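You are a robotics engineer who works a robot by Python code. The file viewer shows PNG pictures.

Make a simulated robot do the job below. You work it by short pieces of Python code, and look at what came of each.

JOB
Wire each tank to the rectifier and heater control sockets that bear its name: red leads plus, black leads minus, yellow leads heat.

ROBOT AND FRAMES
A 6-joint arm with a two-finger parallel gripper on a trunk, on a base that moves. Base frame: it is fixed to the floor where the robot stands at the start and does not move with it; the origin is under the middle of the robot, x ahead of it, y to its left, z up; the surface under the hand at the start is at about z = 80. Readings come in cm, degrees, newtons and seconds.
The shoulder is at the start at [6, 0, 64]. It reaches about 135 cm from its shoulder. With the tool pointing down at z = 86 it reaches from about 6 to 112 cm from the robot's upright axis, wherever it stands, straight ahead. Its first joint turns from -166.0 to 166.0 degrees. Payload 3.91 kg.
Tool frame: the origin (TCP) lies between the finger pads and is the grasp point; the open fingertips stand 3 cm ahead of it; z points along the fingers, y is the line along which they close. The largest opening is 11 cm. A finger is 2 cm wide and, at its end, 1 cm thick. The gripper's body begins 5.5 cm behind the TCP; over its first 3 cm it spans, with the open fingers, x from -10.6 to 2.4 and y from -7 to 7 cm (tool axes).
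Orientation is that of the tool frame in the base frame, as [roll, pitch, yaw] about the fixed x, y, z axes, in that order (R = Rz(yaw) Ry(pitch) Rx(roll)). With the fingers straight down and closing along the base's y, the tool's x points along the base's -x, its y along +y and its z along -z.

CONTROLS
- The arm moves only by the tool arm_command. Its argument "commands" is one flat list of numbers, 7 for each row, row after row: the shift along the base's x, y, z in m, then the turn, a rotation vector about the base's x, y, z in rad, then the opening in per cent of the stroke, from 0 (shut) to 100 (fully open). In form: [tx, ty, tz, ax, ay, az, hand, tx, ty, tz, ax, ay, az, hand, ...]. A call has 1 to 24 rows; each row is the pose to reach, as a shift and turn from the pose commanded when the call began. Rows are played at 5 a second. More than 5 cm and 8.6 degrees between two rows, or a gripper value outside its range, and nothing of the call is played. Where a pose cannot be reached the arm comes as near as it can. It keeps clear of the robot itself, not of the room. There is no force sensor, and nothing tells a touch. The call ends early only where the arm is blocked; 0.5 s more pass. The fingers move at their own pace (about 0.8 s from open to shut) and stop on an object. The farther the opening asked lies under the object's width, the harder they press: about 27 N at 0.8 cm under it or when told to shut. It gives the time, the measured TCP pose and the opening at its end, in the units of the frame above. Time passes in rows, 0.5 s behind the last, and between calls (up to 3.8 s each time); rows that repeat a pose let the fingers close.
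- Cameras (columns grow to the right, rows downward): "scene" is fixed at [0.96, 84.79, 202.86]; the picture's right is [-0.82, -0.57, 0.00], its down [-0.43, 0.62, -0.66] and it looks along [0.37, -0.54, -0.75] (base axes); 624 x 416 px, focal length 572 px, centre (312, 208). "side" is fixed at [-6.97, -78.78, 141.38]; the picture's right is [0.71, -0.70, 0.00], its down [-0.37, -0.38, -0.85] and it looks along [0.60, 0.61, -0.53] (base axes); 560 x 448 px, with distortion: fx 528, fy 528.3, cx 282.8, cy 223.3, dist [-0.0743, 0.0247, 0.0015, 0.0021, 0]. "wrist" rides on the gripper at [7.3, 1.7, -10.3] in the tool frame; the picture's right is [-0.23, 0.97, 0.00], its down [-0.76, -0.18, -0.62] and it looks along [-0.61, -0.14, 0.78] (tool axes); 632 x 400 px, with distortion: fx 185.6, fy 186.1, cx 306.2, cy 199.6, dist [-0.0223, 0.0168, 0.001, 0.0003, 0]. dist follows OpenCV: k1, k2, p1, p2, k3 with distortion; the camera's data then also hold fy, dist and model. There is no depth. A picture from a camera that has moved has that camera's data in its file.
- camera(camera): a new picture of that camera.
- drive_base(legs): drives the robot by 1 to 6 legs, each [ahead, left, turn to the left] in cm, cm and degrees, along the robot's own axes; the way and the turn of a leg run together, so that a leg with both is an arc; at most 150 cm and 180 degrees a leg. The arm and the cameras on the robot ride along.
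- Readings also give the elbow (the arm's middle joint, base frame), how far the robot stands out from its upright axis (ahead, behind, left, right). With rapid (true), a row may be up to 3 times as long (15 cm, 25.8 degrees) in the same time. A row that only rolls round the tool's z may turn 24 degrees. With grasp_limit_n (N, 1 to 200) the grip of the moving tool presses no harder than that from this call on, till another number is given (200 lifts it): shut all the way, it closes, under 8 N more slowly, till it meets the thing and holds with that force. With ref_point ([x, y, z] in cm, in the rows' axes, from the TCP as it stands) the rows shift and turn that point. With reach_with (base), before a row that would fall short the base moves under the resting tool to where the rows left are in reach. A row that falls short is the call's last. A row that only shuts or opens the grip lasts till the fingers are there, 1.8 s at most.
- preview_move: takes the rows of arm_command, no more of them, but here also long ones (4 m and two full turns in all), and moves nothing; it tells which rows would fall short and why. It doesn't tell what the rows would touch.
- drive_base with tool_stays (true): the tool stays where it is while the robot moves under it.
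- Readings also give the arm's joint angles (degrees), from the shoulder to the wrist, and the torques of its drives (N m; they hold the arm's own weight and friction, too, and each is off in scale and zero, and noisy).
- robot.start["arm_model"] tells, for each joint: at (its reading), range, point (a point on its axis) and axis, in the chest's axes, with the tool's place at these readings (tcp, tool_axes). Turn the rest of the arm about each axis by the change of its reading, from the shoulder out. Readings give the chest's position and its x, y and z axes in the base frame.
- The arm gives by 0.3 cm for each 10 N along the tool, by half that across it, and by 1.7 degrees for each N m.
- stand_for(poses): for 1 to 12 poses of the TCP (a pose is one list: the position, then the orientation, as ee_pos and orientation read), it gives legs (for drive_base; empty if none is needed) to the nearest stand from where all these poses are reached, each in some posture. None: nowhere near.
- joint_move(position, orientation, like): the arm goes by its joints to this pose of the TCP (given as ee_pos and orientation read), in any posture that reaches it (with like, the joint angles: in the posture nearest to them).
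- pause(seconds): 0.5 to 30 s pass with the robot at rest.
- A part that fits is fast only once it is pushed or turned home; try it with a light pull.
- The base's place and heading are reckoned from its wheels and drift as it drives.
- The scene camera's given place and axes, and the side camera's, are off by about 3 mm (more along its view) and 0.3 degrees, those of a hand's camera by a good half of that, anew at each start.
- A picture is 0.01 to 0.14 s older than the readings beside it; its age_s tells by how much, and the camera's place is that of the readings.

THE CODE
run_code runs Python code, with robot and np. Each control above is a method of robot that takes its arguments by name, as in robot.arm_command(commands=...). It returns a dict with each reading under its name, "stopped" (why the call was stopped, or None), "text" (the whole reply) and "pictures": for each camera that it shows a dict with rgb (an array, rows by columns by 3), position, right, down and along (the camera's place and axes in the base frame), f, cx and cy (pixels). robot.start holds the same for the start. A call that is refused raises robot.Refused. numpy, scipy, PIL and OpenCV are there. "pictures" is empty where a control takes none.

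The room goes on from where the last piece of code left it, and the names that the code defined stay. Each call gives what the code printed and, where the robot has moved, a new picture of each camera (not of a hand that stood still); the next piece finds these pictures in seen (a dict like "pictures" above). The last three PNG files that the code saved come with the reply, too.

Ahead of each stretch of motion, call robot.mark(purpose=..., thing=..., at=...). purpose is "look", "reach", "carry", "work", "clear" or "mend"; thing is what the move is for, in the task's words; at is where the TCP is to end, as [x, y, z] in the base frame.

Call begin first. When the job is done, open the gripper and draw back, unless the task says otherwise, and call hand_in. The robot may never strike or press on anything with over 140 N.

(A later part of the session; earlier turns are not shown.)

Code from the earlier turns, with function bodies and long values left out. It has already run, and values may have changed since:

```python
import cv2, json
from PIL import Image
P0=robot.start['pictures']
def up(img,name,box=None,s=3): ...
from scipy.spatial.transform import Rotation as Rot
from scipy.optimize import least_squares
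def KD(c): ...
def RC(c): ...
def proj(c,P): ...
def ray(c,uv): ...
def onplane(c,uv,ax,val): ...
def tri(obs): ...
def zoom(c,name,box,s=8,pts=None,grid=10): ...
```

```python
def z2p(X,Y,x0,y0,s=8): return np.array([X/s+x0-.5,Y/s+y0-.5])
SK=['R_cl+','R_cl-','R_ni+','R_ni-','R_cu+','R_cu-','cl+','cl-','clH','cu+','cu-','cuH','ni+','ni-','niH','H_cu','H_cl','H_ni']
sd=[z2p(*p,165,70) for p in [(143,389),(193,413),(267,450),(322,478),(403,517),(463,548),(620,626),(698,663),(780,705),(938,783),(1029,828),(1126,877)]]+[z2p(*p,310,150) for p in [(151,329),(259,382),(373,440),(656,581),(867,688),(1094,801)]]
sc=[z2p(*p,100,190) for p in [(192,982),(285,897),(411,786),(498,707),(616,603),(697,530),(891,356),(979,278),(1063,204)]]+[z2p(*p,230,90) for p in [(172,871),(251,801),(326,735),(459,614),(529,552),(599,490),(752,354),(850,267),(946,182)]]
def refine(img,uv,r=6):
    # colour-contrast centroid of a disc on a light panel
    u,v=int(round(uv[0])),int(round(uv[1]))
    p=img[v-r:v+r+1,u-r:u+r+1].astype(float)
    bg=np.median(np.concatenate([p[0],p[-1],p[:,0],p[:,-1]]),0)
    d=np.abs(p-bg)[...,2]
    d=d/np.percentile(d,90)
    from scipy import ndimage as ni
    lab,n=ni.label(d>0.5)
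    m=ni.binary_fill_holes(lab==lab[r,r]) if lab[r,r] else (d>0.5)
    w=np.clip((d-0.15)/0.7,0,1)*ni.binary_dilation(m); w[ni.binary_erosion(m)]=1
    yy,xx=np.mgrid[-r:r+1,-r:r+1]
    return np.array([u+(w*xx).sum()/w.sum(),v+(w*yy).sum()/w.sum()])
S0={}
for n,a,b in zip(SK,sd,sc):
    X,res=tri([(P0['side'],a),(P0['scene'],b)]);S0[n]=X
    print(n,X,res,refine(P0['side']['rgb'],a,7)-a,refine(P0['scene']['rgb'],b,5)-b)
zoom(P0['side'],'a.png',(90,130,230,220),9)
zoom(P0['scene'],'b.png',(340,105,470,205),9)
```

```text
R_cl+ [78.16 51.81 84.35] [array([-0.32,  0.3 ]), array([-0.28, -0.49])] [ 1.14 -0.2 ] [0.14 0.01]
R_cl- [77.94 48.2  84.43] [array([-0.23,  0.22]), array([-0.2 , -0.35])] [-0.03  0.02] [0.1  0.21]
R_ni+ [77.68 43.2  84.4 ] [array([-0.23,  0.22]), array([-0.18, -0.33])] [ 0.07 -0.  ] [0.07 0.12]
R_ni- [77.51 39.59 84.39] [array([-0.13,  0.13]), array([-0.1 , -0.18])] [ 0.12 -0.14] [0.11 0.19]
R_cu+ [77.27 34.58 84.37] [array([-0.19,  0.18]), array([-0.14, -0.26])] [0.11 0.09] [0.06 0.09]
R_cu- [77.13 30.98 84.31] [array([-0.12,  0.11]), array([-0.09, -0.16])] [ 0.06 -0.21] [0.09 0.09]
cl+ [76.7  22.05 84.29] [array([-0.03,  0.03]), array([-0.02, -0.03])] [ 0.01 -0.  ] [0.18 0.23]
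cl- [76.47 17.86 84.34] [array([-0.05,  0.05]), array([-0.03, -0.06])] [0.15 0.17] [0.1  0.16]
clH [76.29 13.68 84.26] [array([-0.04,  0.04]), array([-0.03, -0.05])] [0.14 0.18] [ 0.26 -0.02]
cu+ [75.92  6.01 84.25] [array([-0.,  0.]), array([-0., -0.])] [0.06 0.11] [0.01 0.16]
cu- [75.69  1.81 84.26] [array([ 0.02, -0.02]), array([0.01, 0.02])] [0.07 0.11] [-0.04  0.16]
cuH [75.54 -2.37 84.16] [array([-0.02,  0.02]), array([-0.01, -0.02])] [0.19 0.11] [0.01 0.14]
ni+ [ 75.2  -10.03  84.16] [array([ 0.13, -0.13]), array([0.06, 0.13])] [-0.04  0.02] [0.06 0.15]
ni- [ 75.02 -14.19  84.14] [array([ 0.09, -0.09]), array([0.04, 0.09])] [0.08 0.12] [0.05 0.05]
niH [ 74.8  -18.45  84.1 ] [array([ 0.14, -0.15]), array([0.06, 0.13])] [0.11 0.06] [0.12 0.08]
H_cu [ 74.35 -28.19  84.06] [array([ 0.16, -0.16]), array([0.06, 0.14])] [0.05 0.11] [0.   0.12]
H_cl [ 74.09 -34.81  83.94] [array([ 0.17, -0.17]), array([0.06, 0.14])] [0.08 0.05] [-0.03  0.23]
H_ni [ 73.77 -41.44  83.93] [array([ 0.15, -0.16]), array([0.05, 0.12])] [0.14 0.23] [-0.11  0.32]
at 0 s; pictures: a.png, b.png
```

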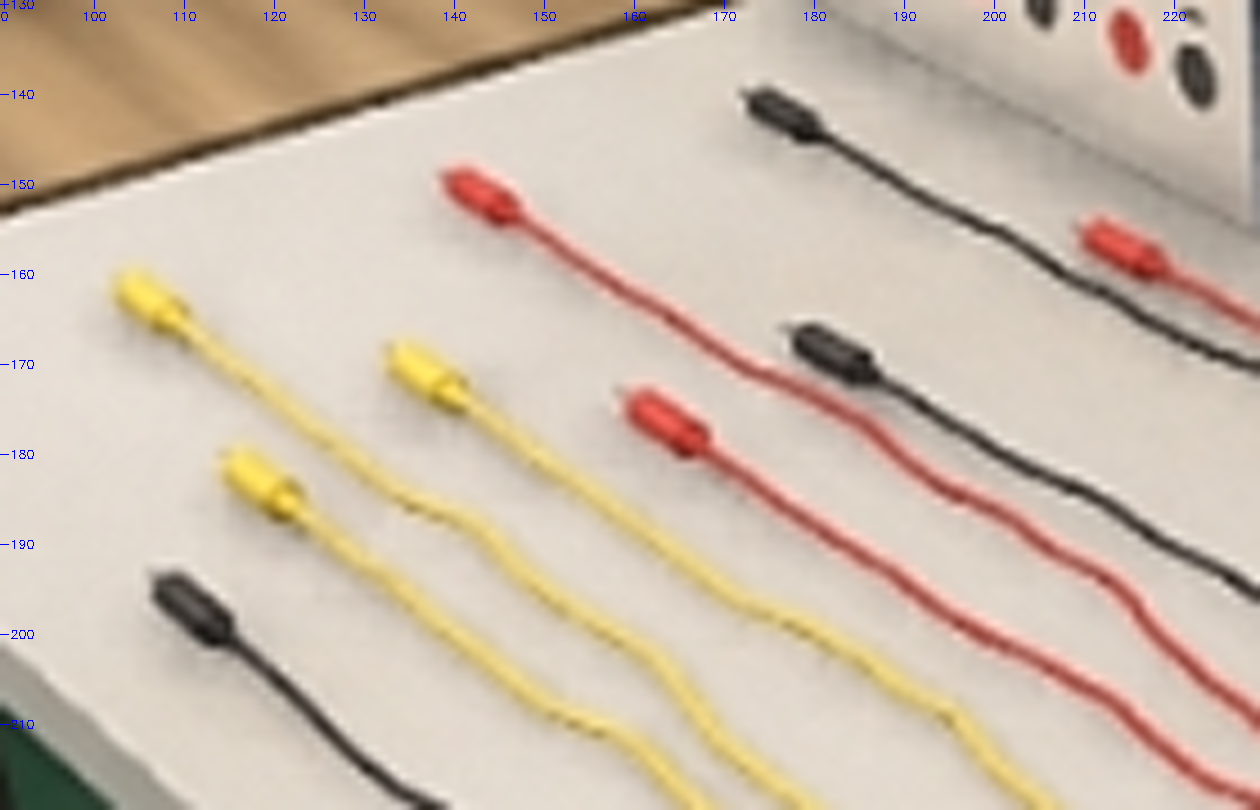

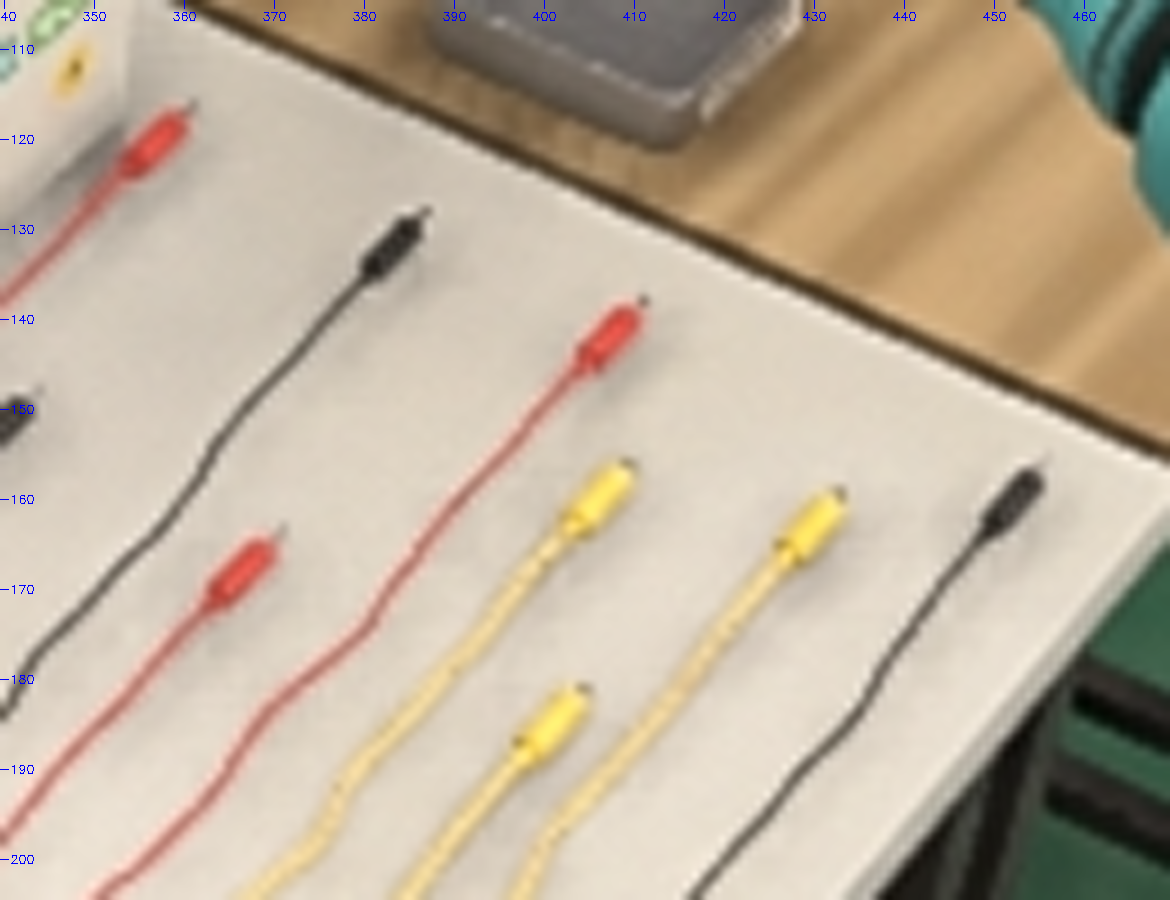

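```python
SC,SD=P0['scene'],P0['side']
# body centres
pl={
'1L':(z2p(445,115,150,255),z2p(1118,246,90,130,9)),
'2L':(z2p(128,494,150,255),z2p(781,113,90,130,9)),
'3L':(z2p(691,277,150,255),z2p(830,352,90,130,9)),
'4L':(z2p(358,705,150,255),z2p(478,194,90,130,9)),
'5L':(z2p(850,360,150,255),z2p(662,423,90,130,9)),
'6L':(z2p(778,595,150,255),z2p(418,370,90,130,9)),
'7L':(z2p(648,920,150,255),z2p(145,297,90,130,9)),
'8L':(z2p(1018,645,150,255),z2p(255,477,90,130,9)),
'9L':(z2p(1259,596,150,255),z2p(188,606,90,130,9)),
'1R':(z2p(156,143,340,105,9),z2p(1106,1024,310,150)),
'2R':(z2p(880,503,230,90),z2p(793,86,270,240)),
'3R':(z2p(393,247,340,105,9),z2p(1183,496,270,240)),
'4R':(z2p(244,572,340,105,9),z2p(479,236,270,240)),
'5R':(z2p(611,336,340,105,9),z2p(961,691,270,240)),
'6R':(z2p(603,495,340,105,9),z2p(580,596,270,240)),
'7R':(z2p(556,718,340,105,9),z2p(114,455,270,240)),
'8R':(z2p(815,524,340,105,9),z2p(470,820,270,240)),
'9R':(z2p(1015,500,340,105,9),z2p(493,1095,270,240))}
PB={}
for k,(a,b) in pl.items():
    X,res=tri([(SC,a),(SD,b)]);PB[k]=X;print(k,X,res)
# tips in side cam (R ends)
tips={'1R':z2p(1210,1077,310,150),'2R':z2p(881,126,270,240),'3R':z2p(1290,551,270,240),'4R':z2p(559,280,270,240),'5R':z2p(1066,752,270,240),'6R':z2p(650,646,270,240),'7R':z2p(179,500,270,240),'8R':z2p(546,876,270,240),'9R':z2p(599,1174,270,240)}
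for k,t in tips.items():
    T=onplane(SD,t,2,PB[k][2]);print(k,T,T-PB[k])
print('corners')
print(tri([(SC,z2p(150,1128,100,190)),(SD,z2p(113,478,165,70))]))
print(tri([(SC,z2p(8,843,100,190)),(SD,z2p(78,88,165,70))]))
print(tri([(SC,z2p(708,250,100,190)),(SD,z2p(500,260,165,70))]))
print('ni top',tri([(SC,z2p(410,523,230,90)),(SD,z2p(100,105,310,150))]))
print('ni bot',tri([(SC,z2p(415,735,230,90)),(SD,z2p(88,440,310,150))]))
print('H top',tri([(SC,z2p(695,238,230,90)),(SD,z2p(580,248,310,150))]))
print('H bot',tri([(SC,z2p(692,490,230,90)),(SD,z2p(530,662,310,150))]))
print('pipe',tri([(SC,z2p(797,75,100,190)),(SD,z2p(652,240,165,70))]))
print('table corner',tri([(SC,(471.5,158)),(SD,(338,428))]))
```

```text
1L [72.72 29.65 80.44] [array([-0.05, -0.09]), array([-0.07,  0.07])]
2L [71.33 45.72 80.43] [array([-0.1 , -0.17]), array([-0.13,  0.11])]
3L [62.18 29.9  80.36] [array([-0.05, -0.08]), array([-0.07,  0.06])]
4L [60.71 47.06 80.49] [array([-0.14, -0.21]), array([-0.17,  0.13])]
5L [56.08 29.48 80.38] [array([0.04, 0.06]), array([ 0.05, -0.04])]
6L [52.71 37.24 80.54] [array([-0.01, -0.01]), array([-0.01,  0.01])]
7L [49.28 47.45 80.61] [array([-0.2 , -0.27]), array([-0.23,  0.17])]
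8L [45.79 34.49 80.55] [array([-0.05, -0.07]), array([-0.06,  0.05])]
9L [40.77 29.09 80.52] [array([0.08, 0.1 ]), array([ 0.11, -0.07])]
1R [ 71.53 -43.92  79.82] [array([0.11, 0.27]), array([ 0.36, -0.36])]
2R [ 67.91 -27.69  79.89] [array([0.12, 0.26]), array([ 0.32, -0.31])]
3R [ 61.42 -43.77  79.85] [array([0.21, 0.43]), array([ 0.62, -0.6 ])]
4R [ 57.26 -26.39  80.03] [array([0.2 , 0.36]), array([ 0.47, -0.44])]
5R [ 52.68 -44.01  79.85] [array([0.26, 0.48]), array([ 0.75, -0.71])]
6R [ 49.02 -36.54  80.06] [array([0.24, 0.4 ]), array([ 0.61, -0.56])]
7R [ 45.14 -26.18  80.18] [array([0.41, 0.6 ]), array([ 0.9 , -0.79])]
8R [ 42.32 -39.34  80.05] [array([0.39, 0.58]), array([ 0.99, -0.89])]
9R [ 37.25 -44.41  79.93] [array([0.42, 0.58]), array([ 1.09, -0.97])]
1R [ 71.33 -46.73  79.82] [-0.2  -2.82  0.  ]
2R [ 67.94 -30.37  79.89] [ 0.04 -2.68  0.  ]
3R [ 61.29 -46.5   79.85] [-0.13 -2.74  0.  ]
4R [ 57.13 -28.92  80.03] [-0.13 -2.53  0.  ]
5R [ 52.49 -46.66  79.85] [-0.19 -2.65  0.  ]
6R [ 48.68 -38.63  80.06] [-0.34 -2.1   0.  ]
7R [ 44.81 -28.34  80.18] [-0.33 -2.16  0.  ]
8R [ 41.96 -41.47  80.05] [-0.36 -2.13  0.  ]
9R [ 36.94 -47.06  79.93] [-0.31 -2.65  0.  ]
corners
(array([78.34, 54.82, 79.86]), [array([-0.25, -0.42]), array([-0.28,  0.25])])
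(array([78.46, 54.67, 95.37]), [array([-0.29, -0.54]), array([-0.33,  0.32])])
(array([77.03, 27.94, 95.45]), [array([-0.14, -0.3 ]), array([-0.21,  0.22])])
ni top (array([75.35, -7.68, 90.43]), [array([0.16, 0.37]), array([ 0.34, -0.37])])
ni bot (array([75.59, -7.6 , 79.45]), [array([0.22, 0.46]), array([ 0.45, -0.45])])
H top (array([ 74.63, -24.55,  92.28]), [array([0.03, 0.09]), array([ 0.09, -0.1 ])])
H bot (array([ 74.6 , -24.41,  79.68]), [array([0.  , 0.01]), array([ 0.01, -0.01])])
pipe (array([78.48, 21.94, 97.15]), [array([-0.25, -0.54]), array([-0.39,  0.43])])
table corner (array([ 32.71, -50.33,  78.03]), [array([1.52, 1.87]), array([ 3.96, -3.6 ])])
at 0 s; pictures: none, as the robot has not moved
```

```python
def Rof(o): return Rot.from_euler('xyz',o,degrees=True).as_matrix()
p0=np.array(robot.start['ee_pos']);R0=Rof(robot.start['orientation'])
pts=[p0+R0@np.array(v) for v in [(0,0,0),(0,5.5,3),(0,-5.5,3),(-10.6,7,-5.5),(-10.6,-7,-5.5),(2.4,7,-5.5),(2.4,-7,-5.5),(-10.6,7,-8.5),(-10.6,-7,-8.5),(2.4,7,-8.5),(2.4,-7,-8.5),(7.3,1.7,-10.3)]]
zoom(SC,'a.png',(320,0,440,100),10,proj(SC,pts))
zoom(SD,'b.png',(260,0,410,115),9,proj(SD,pts))
```

```text
at 0 s; pictures: a.png, b.png
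```

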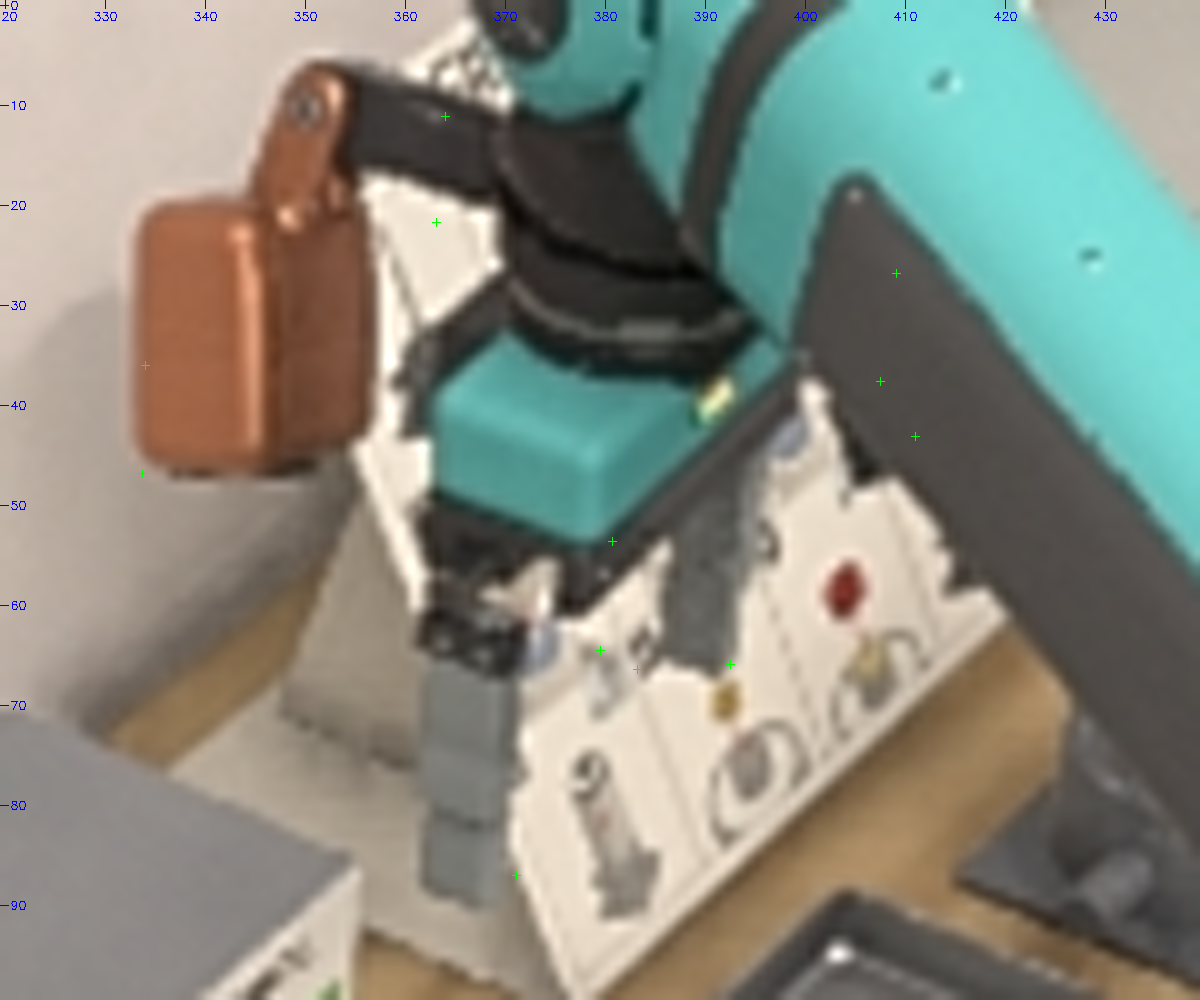

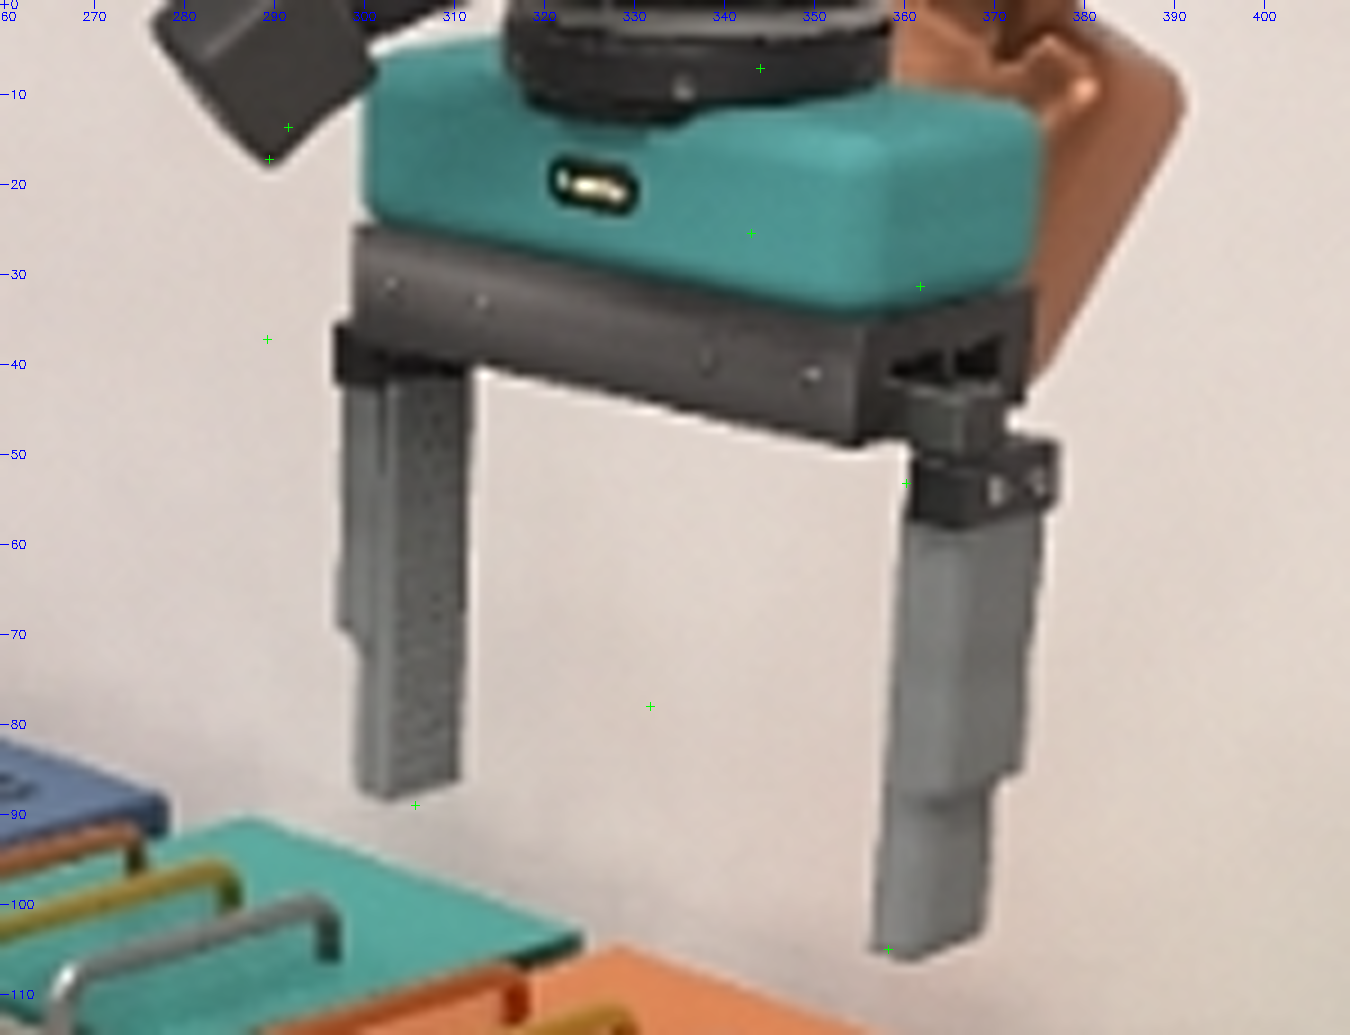

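```python
W0=P0['wrist']
def tool(P,p=p0,R=R0): return (np.array(P)-p)@R
def camtool(c,p,R):
    d=dict(c); d['position']=tool(c['position'],p,R)
    for k in('right','down','along'): d[k]=np.array(c[k])@R
    return d
WT=camtool(W0,p0,R0);print({k:WT[k] for k in('position','right','down','along')})
SDt=camtool(SD,p0,R0);SCt=camtool(SC,p0,R0)
zoom(W0,'a.png',(125,160,275,320),7)
zoom(W0,'b.png',(370,125,530,285),7)
print('rail front -y',tri([(WT,(165,251)),(SDt,z2p(855,448,260,0,9))]))
print('rail rear -y',tri([(WT,(136,302)),(SDt,z2p(860,322,260,0,9))]))
print('rail rear +y',tri([(WT,(513,254)),(SDt,z2p(355,228,260,0,9))]))
print('rail +y',tri([(WT,(513,254)),(SCt,z2p(590,545,320,0,10))]))
for y in(-4,-2,0,2):
    print(y,[onplane(SDt,z2p(*q,260,0,9),1,y) for q in[(1185,105),(1035,385),(1090,10)]])
for y in(-2,0,2,4):
    print(y,[onplane(SCt,z2p(*q,320,0,10),1,y) for q in[(140,210),(140,465),(260,470),(255,220),(370,430),(365,200)]])
for y in(0,1,2,3):
    print('cam',y,[onplane(SDt,z2p(*q,260,0,9),1,y) for q in[(272,165),(152,28),(378,70)]])
```

```text
{'position': array([  7.05,   1.57, -10.39]), 'right': array([-0.23,  0.97,  0.  ]), 'down': array([-0.76, -0.18, -0.62]), 'along': array([-0.61, -0.14,  0.78])}
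rail front -y (array([ 2.07, -5.67, -5.74]), [array([-0.32,  0.77]), array([-0.12,  0.2 ])])
rail rear -y (array([ 1.95, -5.52, -7.66]), [array([-0.02,  0.03]), array([-0.  ,  0.01])])
rail rear +y (array([ 1.42,  6.05, -7.33]), [array([-3.57,  3.34]), array([-0.76,  0.26])])
rail +y (array([ 1.44,  6.09, -7.39]), [array([0.56, 4.8 ]), array([0.19, 0.51])])
-4 [array([-8.5 , -4.  , -9.51]), array([-4.88, -4.  , -5.38]), array([ -5.54,  -4.  , -11.34])]
-2 [array([-11.41,  -2.  ,  -8.91]), array([-7.65, -2.  , -4.62]), array([ -8.33,  -2.  , -10.82])]
0 [array([-14.32,   0.  ,  -8.32]), array([-10.41,   0.  ,  -3.85]), array([-11.12,   0.  , -10.3 ])]
2 [array([-17.23,   2.  ,  -7.72]), array([-13.18,   2.  ,  -3.09]), array([-13.91,   2.  ,  -9.78])]
-2 [array([-16.56,  -2.  ,  -6.27]), array([-16.29,  -2.  ,   1.16]), array([-12.56,  -2.  ,  -0.07]), array([-13.1 ,  -2.  ,  -7.16]), array([-9.34, -2.  , -2.44]), array([-9.94, -2.  , -8.78])]
0 [array([-15.31,   0.  ,  -7.67]), array([-15.04,   0.  ,  -0.37]), array([-11.38,   0.  ,  -1.57]), array([-11.91,  -0.  ,  -8.54]), array([-8.21,  0.  , -3.91]), array([ -8.8 ,   0.  , -10.13])]
2 [array([-14.05,   2.  ,  -9.06]), array([-13.79,   2.  ,  -1.9 ]), array([-10.2 ,   2.  ,  -3.08]), array([-10.72,   2.  ,  -9.92]), array([-7.09,  2.  , -5.37]), array([ -7.67,   2.  , -11.48])]
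4 [array([-12.8 ,   4.  , -10.46]), array([-12.54,   4.  ,  -3.42]), array([-9.01,  4.  , -4.58]), array([ -9.53,   4.  , -11.3 ]), array([-5.96,  4.  , -6.83]), array([ -6.53,   4.  , -12.83])]
cam 0 [array([  9.38,  -0.  , -10.23]), array([ 11.87,   0.  , -12.48]), array([  7.1 ,  -0.  , -11.34])]
cam 1 [array([ 8.37,  1.  , -9.97]), array([ 10.91,   1.  , -12.26]), array([  6.05,   1.  , -11.1 ])]
cam 2 [array([ 7.36,  2.  , -9.71]), array([  9.95,   2.  , -12.05]), array([  5.  ,   2.  , -10.86])]
cam 3 [array([ 6.36,  3.  , -9.45]), array([  8.99,   3.  , -11.83]), array([  3.96,   3.  , -10.62])]
at 0 s; pictures: a.png, b.png
```

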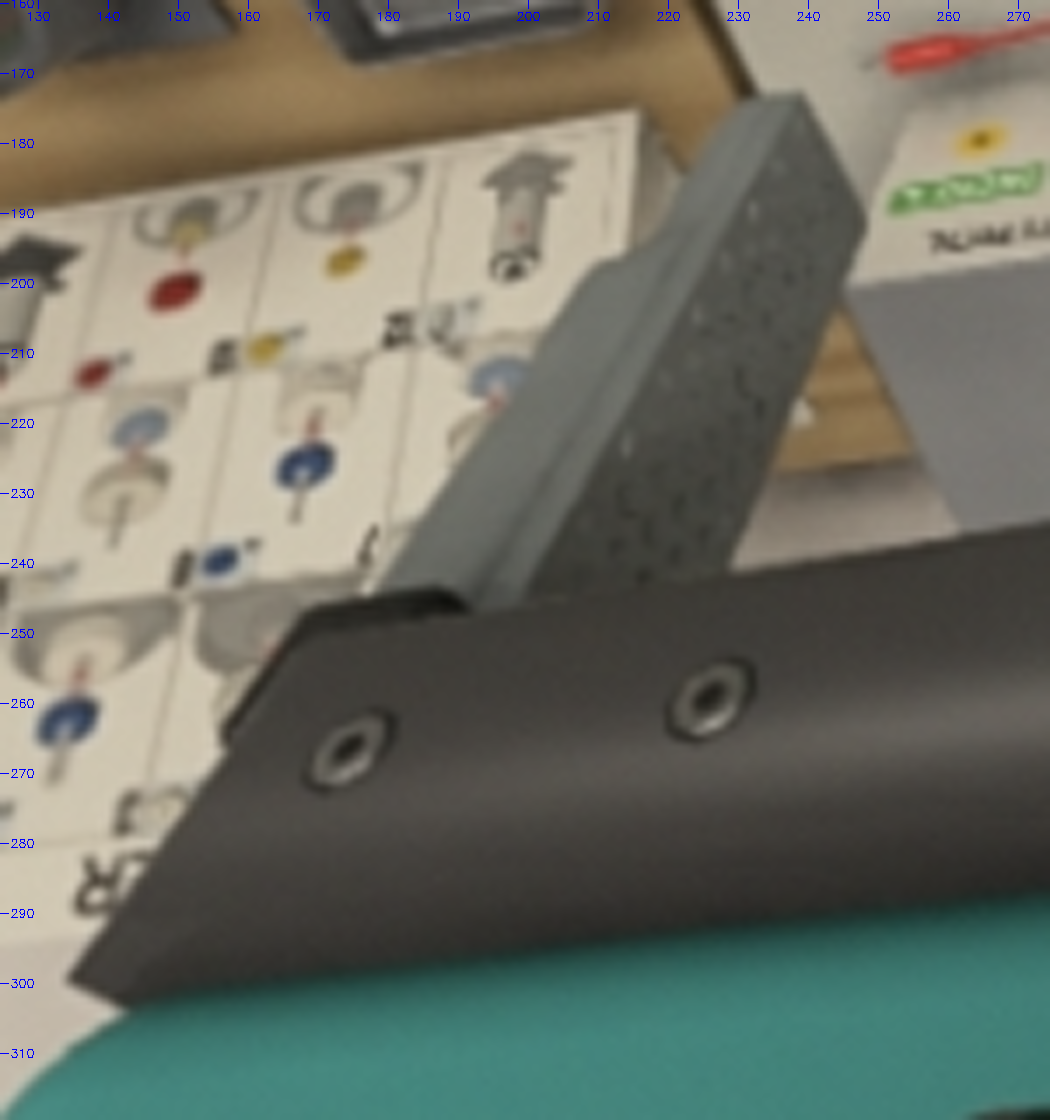

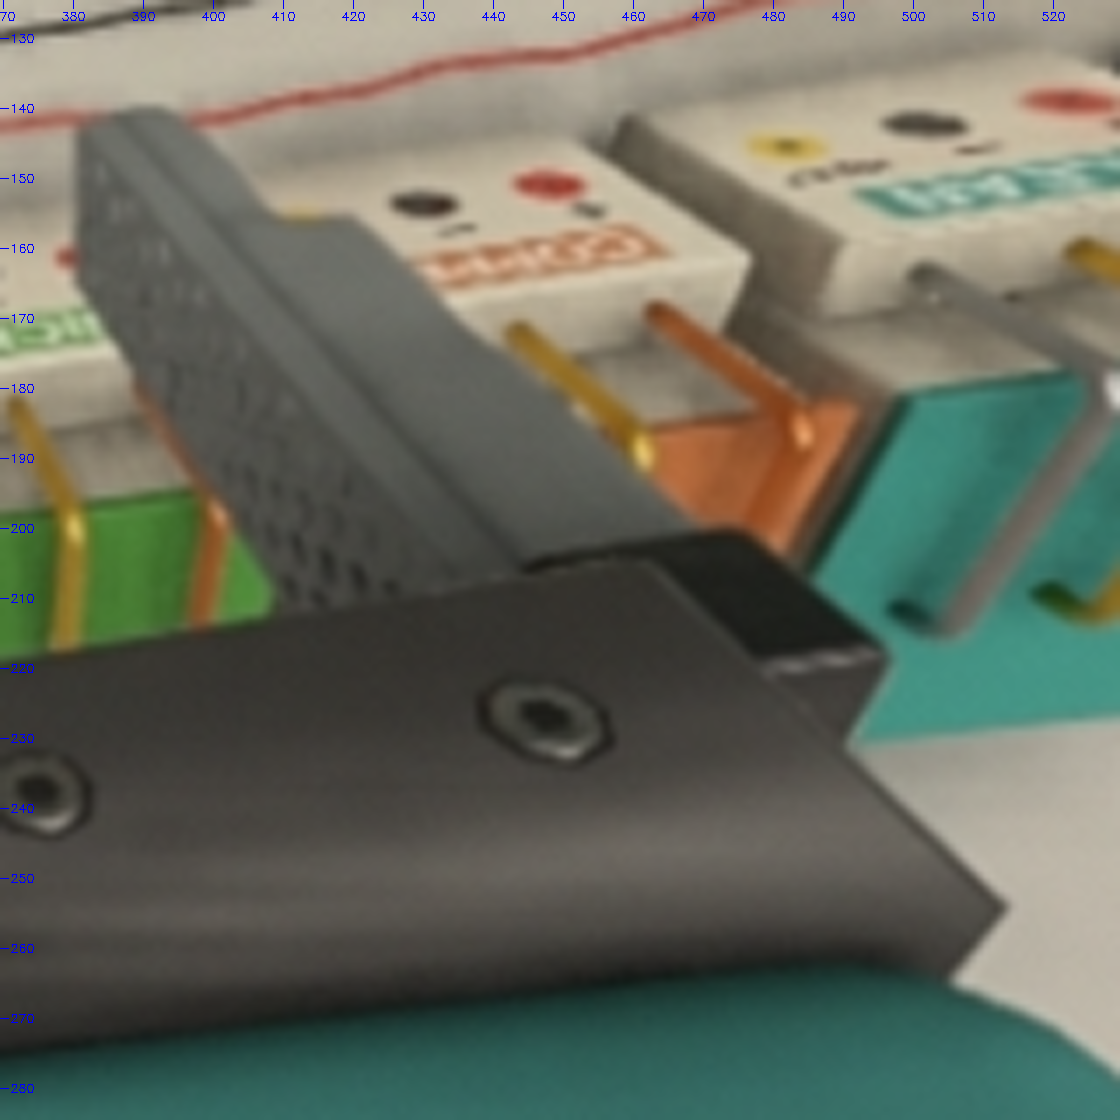

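```python
def ortho(c,xr,yr,zf,s):
    # rows: x from far to near, columns: y from left to right
    xs=np.arange(xr[1],xr[0],-1/s);ys=np.arange(yr[1],yr[0],-1/s)
    Y,X=np.meshgrid(ys,xs);Z=zf(X,Y) if callable(zf) else np.full_like(X,zf)
    Q=(np.stack([X,Y,Z],-1)-c['position'])@RC(c).T
    K,D=KD(c);a=Q[...,0]/Q[...,2];b=Q[...,1]/Q[...,2];r2=a*a+b*b
    f=1+D[0]*r2+D[1]*r2*r2
    u=K[0,0]*(a*f+2*D[2]*a*b+D[3]*(r2+2*a*a))+K[0,2];v=K[1,1]*(b*f+D[2]*(r2+2*b*b)+2*D[3]*a*b)+K[1,2]
    u[Q[...,2]<=0]=-9
    im=cv2.remap(c['rgb'],u.astype('f4'),v.astype('f4'),cv2.INTER_CUBIC)
    g=5 if s<25 else 1
    for x in range(int(np.ceil(xr[0]/g))*g,int(xr[1])+1,g):
        r=int((xr[1]-x)*s);cv2.line(im,(0,r),(8,r),(0,0,255),1);cv2.putText(im,str(x),(10,r+4),0,0.4,(0,0,255),1)
    for y in range(int(np.ceil(yr[0]/g))*g,int(yr[1])+1,g):
        q=int((yr[1]-y)*s);cv2.line(im,(q,0),(q,8),(0,0,255),1);cv2.putText(im,str(y),(q-10,20),0,0.4,(0,0,255),1)
    return im
def save(im,n): Image.fromarray(im).save(n)
zf=lambda X,Y:80.0+0.0075*Y
save(ortho(SC,(30,82),(-56,60),lambda X,Y:zf(X,Y)-0.3,13),'a.png')
save(np.vstack([ortho(SD,(34.5,40),(-49,-39),PB['9R'][2],70),ortho(SD,(39.5,45),(-44,-34),PB['8R'][2],70)]),'b.png')
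print('heater corner',onplane(SD,z2p(1203,1018,310,150),0,73.6),onplane(SD,z2p(1298,570,310,150),0,73.6))
```

```text
heater corner [ 73.6  -45.31  79.55] [ 73.6  -45.22  92.14]
at 0 s; pictures: a.png, b.png
```

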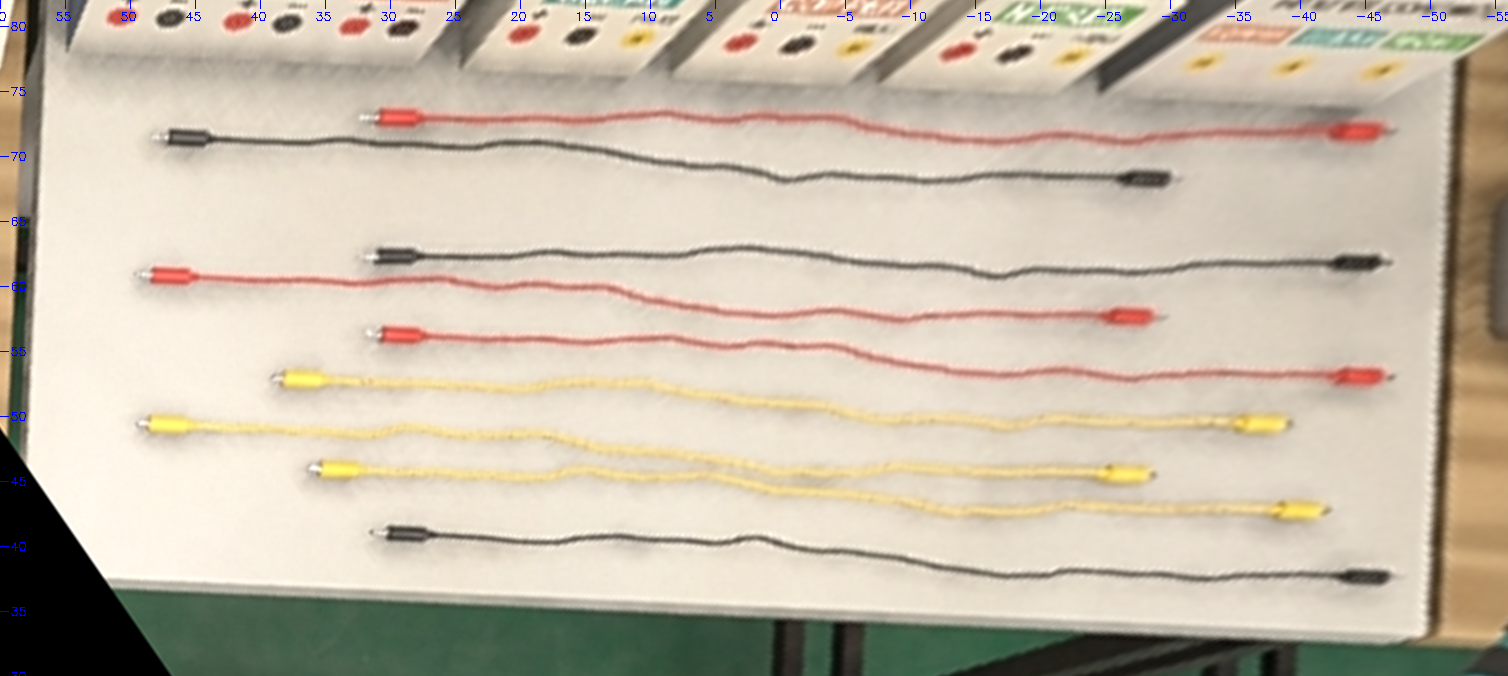

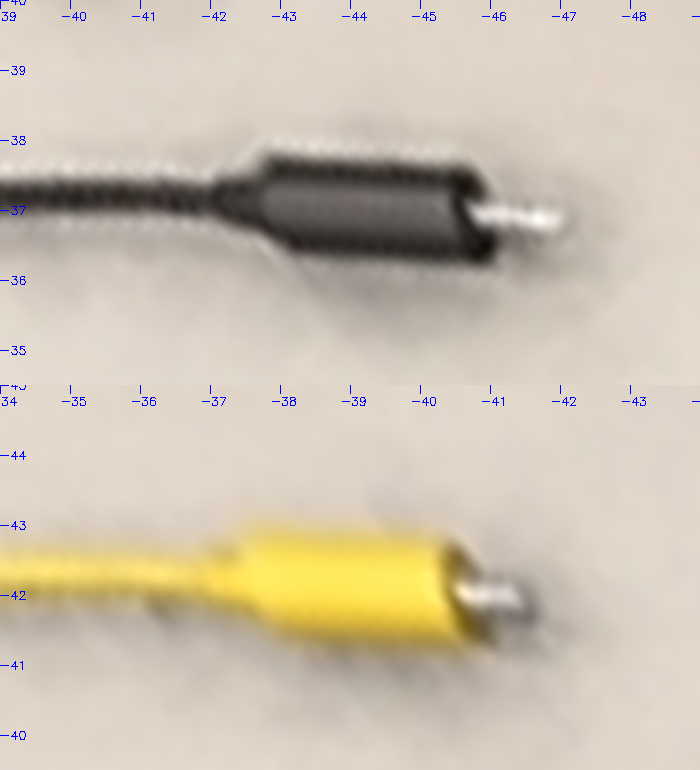

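```python
fp=[(1,-5.5,3),(-1,-5.5,3),(1,5.5,3),(-1,5.5,3),(1,-6.5,3),(1,6.5,3),(1,-5.5,-3),(1,5.5,-3),(-1,-5.5,-3),(-1,5.5,-3)]
WT2=dict(WT);WT2['position']=np.array([7.3,1.7,-10.3])
a=zoom(W0,None,(185,160,265,250),7,proj(WT,fp));b=zoom(W0,None,(365,125,445,215),7,proj(WT,fp))
c=zoom(W0,None,(185,160,265,250),7,proj(WT2,fp));d=zoom(W0,None,(365,125,445,215),7,proj(WT2,fp))
save(np.vstack([np.hstack([a,b]),np.hstack([c,d])]),'a.png')
sp=proj(W0,[S0[k] for k in SK])
save(np.vstack([zoom(W0,None,(245,140,445,195),7,sp),zoom(W0,None,(432,110,632,165),7,sp)]),'b.png')
w=robot.camera(camera='wrist');print(w['text']);print({a:b for a,b in w['pictures']['wrist'].items() if a!='rgb'})
print(np.abs(w['pictures']['wrist']['rgb'].astype(float)-W0['rgb']).mean())
```

```text
taken
{'position': array([ 48.34, -24.56, 128.  ]), 'right': array([ 0.23,  0.97, -0.  ]), 'down': array([ 0.76, -0.18,  0.62]), 'along': array([ 0.61, -0.14, -0.78]), 'f': 185.6, 'cx': 306.2, 'cy': 199.6, 'fy': 186.1, 'dist': array([-0.02,  0.02,  0.  ,  0.  ,  0.  ]), 'model': 'radial', 'age_s': 0.108}
2.1431447784810125
at 0 s; pictures: a.png, b.png
```

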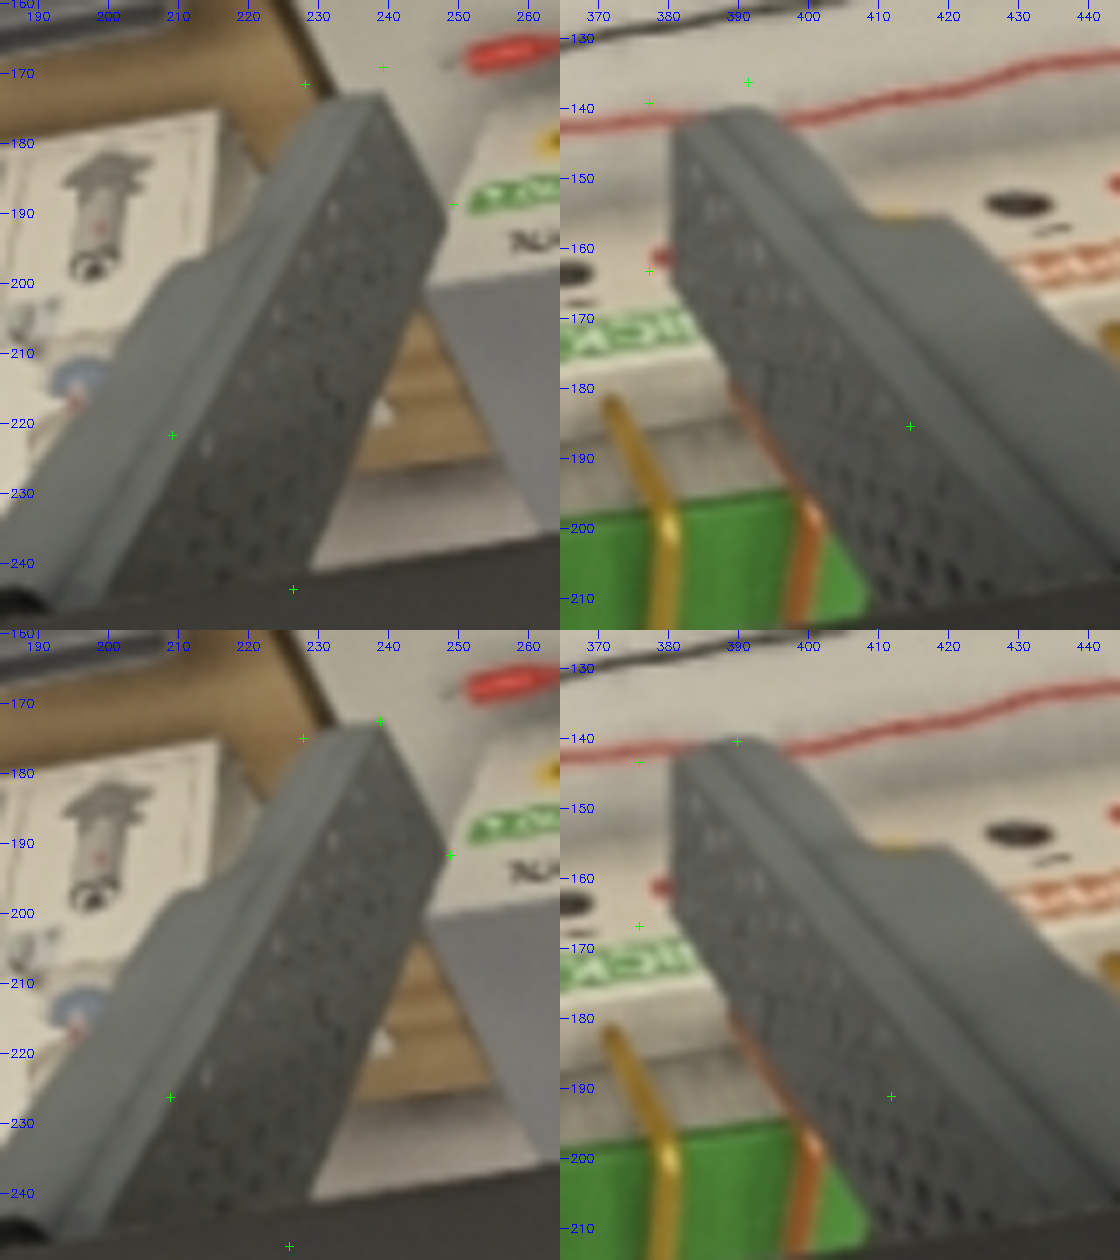

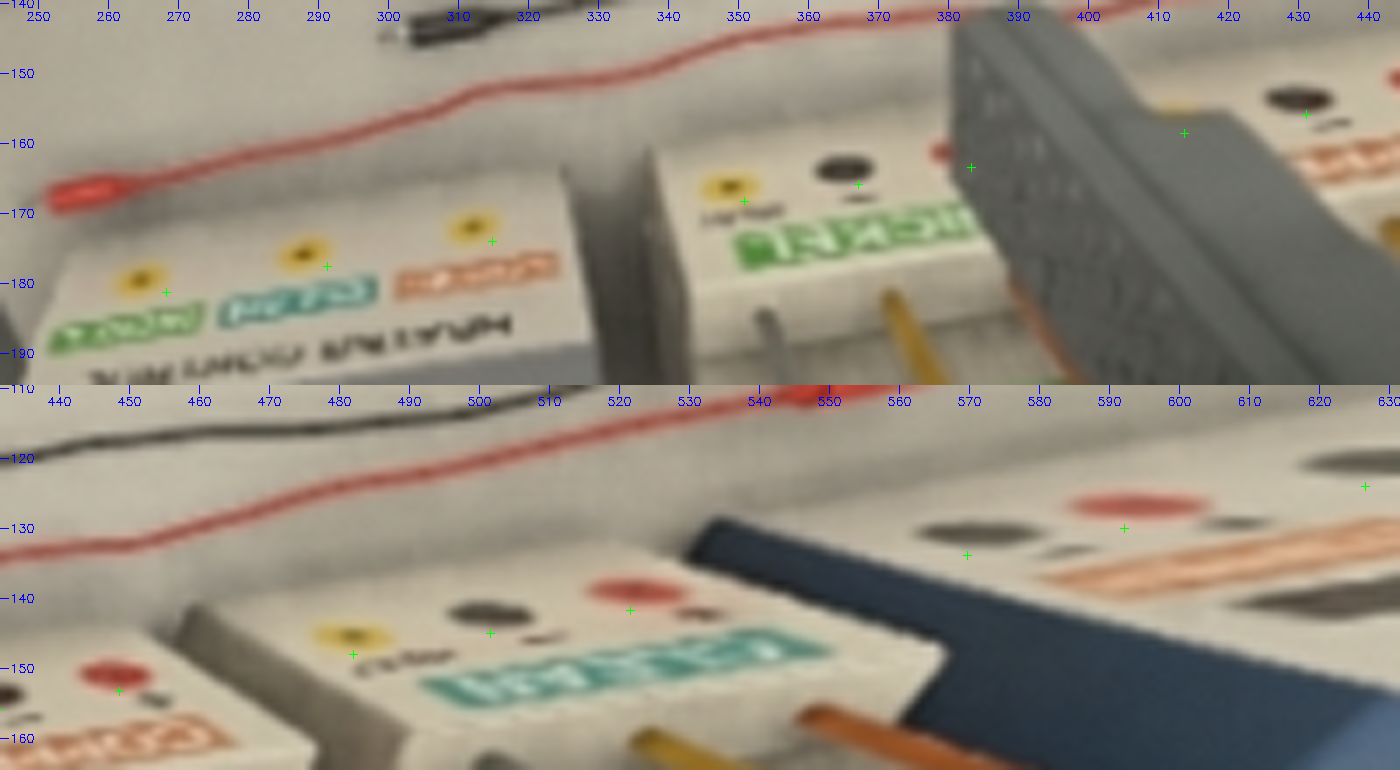

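```python
from scipy import ndimage as ndi
def fproj(c,P):
    Q=(np.asarray(P,float)-c['position'])@RC(c).T
    K,D=KD(c);a=Q[...,0]/Q[...,2];b=Q[...,1]/Q[...,2];r2=a*a+b*b
    f=1+D[0]*r2+D[1]*r2*r2
    return np.stack([K[0,0]*(a*f+2*D[2]*a*b+D[3]*(r2+2*a*a))+K[0,2],K[1,1]*(b*f+D[2]*(r2+2*b*b)+2*D[3]*a*b)+K[1,2]],-1)
def snap(name,n=6):
    L=[robot.camera(camera=name)['pictures'][name] for i in range(n)]
    c=dict(L[-1]);c['f32']=np.mean([l['rgb'].astype('f4') for l in L],0);c['rgb']=np.round(c['f32']).astype('u1');return c
def samp(c,uv):
    im=c['f32'] if 'f32' in c else c['rgb'].astype('f4')
    return np.stack([ndi.map_coordinates(im[...,k],[uv[...,1],uv[...,0]],order=1,mode='nearest') for k in range(3)],-1)
AL=np.radians(-2.7)
def panel_axes(): return np.array([np.cos(AL),np.sin(AL),0]),np.array([-np.sin(AL),np.cos(AL),0]),np.array([0,0,1.])
def colour(k): return 'r' if k[-1]=='+' else 'k' if k[-1]=='-' else 'y'
def isfg(v,col):
    r,g,b=v[...,0],v[...,1],v[...,2]
    if col=='r': return (r>1.45*g)&(r>1.45*b)
    if col=='y': return (r>1.55*b)&(g>1.3*b)&(r<1.5*g)
    return (v.max(-1)<95)
def find_socket(c,P,col,rad=1.0,search=0.0,fixr=False):
    n,t,u=panel_axes();P=np.array(P,float)
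    if search>0:
        g=np.arange(-search,search+.01,.1);A,B=np.meshgrid(g,g)
        th=np.linspace(0,2*np.pi,16,endpoint=False);ring=np.cos(th)[:,None]*t+np.sin(th)[:,None]*u
        C=P+A[...,None]*t+B[...,None]*u
        vi=samp(c,fproj(c,C[:,:,None]+0.65*rad*ring));vo=samp(c,fproj(c,C[:,:,None]+1.35*rad*ring))
        sc=(isfg(vi,col)*np.clip(vo[...,2]-vi[...,2],0,150)).sum(-1);P=C[np.unravel_index(sc.argmax(),sc.shape)]
    th=np.linspace(0,2*np.pi,48,endpoint=False);dirs=np.cos(th)[:,None]*t+np.sin(th)[:,None]*u
    rs=np.linspace(0.55,1.5,39)*rad
    for it in range(3):
        uv=fproj(c,P+dirs[:,None]*rs[None,:,None]);h,w=c['rgb'].shape[:2]
        v=samp(c,uv);lum=v@np.array([.3,.59,.11]) if col!='y' else v[...,2]
        vin=v[:,1:5].mean(1);vout=v[:,-4:].mean(1);li=lum[:,1:5].mean(1);lo=lum[:,-4:].mean(1)
        ok=isfg(vin,col)&(vout.min(1)>110)&(vout[:,0]<1.3*vout[:,2])&(vout[:,0]>vout[:,2])&(lo-li>35)&(uv[:,-1,0]>1)&(uv[:,-1,0]<w-2)&(uv[:,-1,1]>1)&(uv[:,-1,1]<h-2)
        if ok.sum()<14: return None
        ok&=lo>0.85*np.median(lo[ok])
        E=[]
        for i in np.where(ok)[0]:
            m=(li[i]+lo[i])/2;j=np.where((lum[i,:-1]<m)&(lum[i,1:]>=m))[0]
            if len(j)!=1: continue
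            j=j[0];r=rs[j]+(m-lum[i,j])/(lum[i,j+1]-lum[i,j])*(rs[1]-rs[0]);E.append((r*np.cos(th[i]),r*np.sin(th[i])))
        if len(E)<14: return None
        E=np.array(E)
        f=least_squares(lambda q:np.r_[np.hypot(E[:,0]-q[0],E[:,1]-q[1])-q[2],(q[2]-rad)*(5 if fixr else 0.3)],[0,0,rad],loss='soft_l1',f_scale=0.04)
        P=P+f.x[0]*t+f.x[1]*u
    return dict(P=P,uv=fproj(c,P),r=f.x[2],n=len(E),rms=np.sqrt(np.mean(f.fun[:-1]**2)))
SC=snap('scene');SD=snap('side');W0=snap('wrist')
for nm,c in(('scene',SC),('side',SD),('wrist',W0)):
    for k in SK:
        if not(0<fproj(c,S0[k])[0]<c['rgb'].shape[1]): continue
        r=find_socket(c,S0[k],colour(k),search=1.8 if nm=='wrist' else 0)
        print(nm,k,None if r is None else (r['P']-S0[k],round(r['r'],2),r['n'],round(r['rms'],3)))
```

```text
scene R_cl+ (array([-0.  , -0.05, -0.28]), np.float64(1.01), 47, np.float64(0.034))
scene R_cl- (array([-0.  , -0.02, -0.27]), np.float64(1.0), 47, np.float64(0.021))
scene R_ni+ (array([-0.  , -0.03, -0.22]), np.float64(1.0), 46, np.float64(0.031))
scene R_ni- (array([-0.  , -0.03, -0.2 ]), np.float64(1.01), 41, np.float64(0.028))
scene R_cu+ (array([-0.  , -0.02, -0.17]), np.float64(0.99), 46, np.float64(0.044))
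scene R_cu- (array([-0.  , -0.04, -0.18]), np.float64(1.0), 34, np.float64(0.023))
scene cl+ (array([-0.  , -0.05, -0.14]), np.float64(0.98), 42, np.float64(0.03))
scene cl- (array([-0.  , -0.02, -0.13]), np.float64(0.97), 30, np.float64(0.019))
scene clH (array([-0.  , -0.05, -0.04]), np.float64(1.01), 21, np.float64(0.02))
scene cu+ (array([-0.  , -0.01, -0.08]), np.float64(0.99), 45, np.float64(0.044))
scene cu- (array([ 0.  ,  0.02, -0.04]), np.float64(1.0), 22, np.float64(0.025))
scene cuH (array([ 0.  ,  0.01, -0.01]), np.float64(0.98), 23, np.float64(0.021))
scene ni+ (array([ 0.  ,  0.02, -0.05]), np.float64(1.0), 33, np.float64(0.056))
scene ni- (array([0.  , 0.  , 0.02]), np.float64(0.98), 18, np.float64(0.015))
scene niH (array([-0.  , -0.04,  0.03]), np.float64(0.96), 26, np.float64(0.025))
scene H_cu (array([0.  , 0.04, 0.08]), np.float64(0.96), 25, np.float64(0.018))
scene H_cl (array([-0.  , -0.05,  0.02]), np.float64(0.95), 28, np.float64(0.026))
scene H_ni (array([-0.  , -0.01, -0.01]), np.float64(0.98), 23, np.float64(0.018))
side R_cl+ (array([-0.  , -0.09,  0.09]), np.float64(1.02), 23, np.float64(0.029))
side R_cl- (array([-0.01, -0.15,  0.08]), np.float64(1.05), 48, np.float64(0.048))
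side R_ni+ (array([-0.01, -0.14,  0.09]), np.float64(1.02), 37, np.float64(0.038))
side R_ni- (array([-0.01, -0.12,  0.08]), np.float64(1.01), 42, np.float64(0.039))
side R_cu+ (array([-0.01, -0.13,  0.05]), np.float64(1.01), 42, np.float64(0.044))
side R_cu- (array([-0.  , -0.09,  0.07]), np.float64(1.04), 48, np.float64(0.03))
side cl+ (array([0.  , 0.  , 0.03]), np.float64(1.03), 27, np.float64(0.032))
side cl- (array([-0.  , -0.06,  0.  ]), np.float64(1.05), 48, np.float64(0.024))
side clH (array([-0.  , -0.03,  0.01]), np.float64(1.04), 20, np.float64(0.013))
side cu+ (array([-0.  , -0.03, -0.01]), np.float64(1.03), 39, np.float64(0.02))
side cu- (array([-0.  , -0.01, -0.03]), np.float64(1.03), 48, np.float64(0.021))
side cuH (array([-0.  , -0.08,  0.02]), np.float64(1.03), 34, np.float64(0.024))
side ni+ (array([ 0.  ,  0.05, -0.06]), np.float64(1.05), 47, np.float64(0.02))
side ni- (array([ 0.  ,  0.  , -0.06]), np.float64(1.05), 48, np.float64(0.02))
side niH (array([ 0.  ,  0.01, -0.04]), np.float64(1.05), 40, np.float64(0.018))
side H_cu (array([ 0.  ,  0.02, -0.08]), np.float64(1.06), 48, np.float64(0.013))
side H_cl (array([ 0.  ,  0.01, -0.06]), np.float64(1.07), 48, np.float64(0.013))
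side H_ni (array([-0.  , -0.  , -0.08]), np.float64(1.07), 48, np.float64(0.016))
wrist R_ni- None
wrist R_cu+ (array([ 0.07,  1.52, -1.25]), np.float64(1.06), 23, np.float64(0.024))
wrist R_cu- None
wrist cl+ (array([ 0.05,  1.15, -1.19]), np.float64(1.06), 16, np.float64(0.011))
wrist cl- (array([ 0.04,  0.91, -1.2 ]), np.float64(1.02), 21, np.float64(0.017))
wrist clH (array([ 0.04,  0.75, -1.19]), np.float64(1.02), 14, np.float64(0.014))
wrist cu+ (array([ 0.02,  0.5 , -1.16]), np.float64(1.02), 20, np.float64(0.025))
wrist cu- (array([ 0.02,  0.33, -1.18]), np.float64(1.04), 37, np.float64(0.019))
wrist cuH None
wrist ni+ None
wrist ni- (array([-0.01, -0.21, -1.28]), np.float64(1.03), 42, np.float64(0.026))
wrist niH None
wrist H_cu (array([-0.03, -0.71, -1.22]), np.float64(0.99), 16, np.float64(0.009))
wrist H_cl None
wrist H_ni None
at 0 s; pictures: none, as the robot has not moved
```

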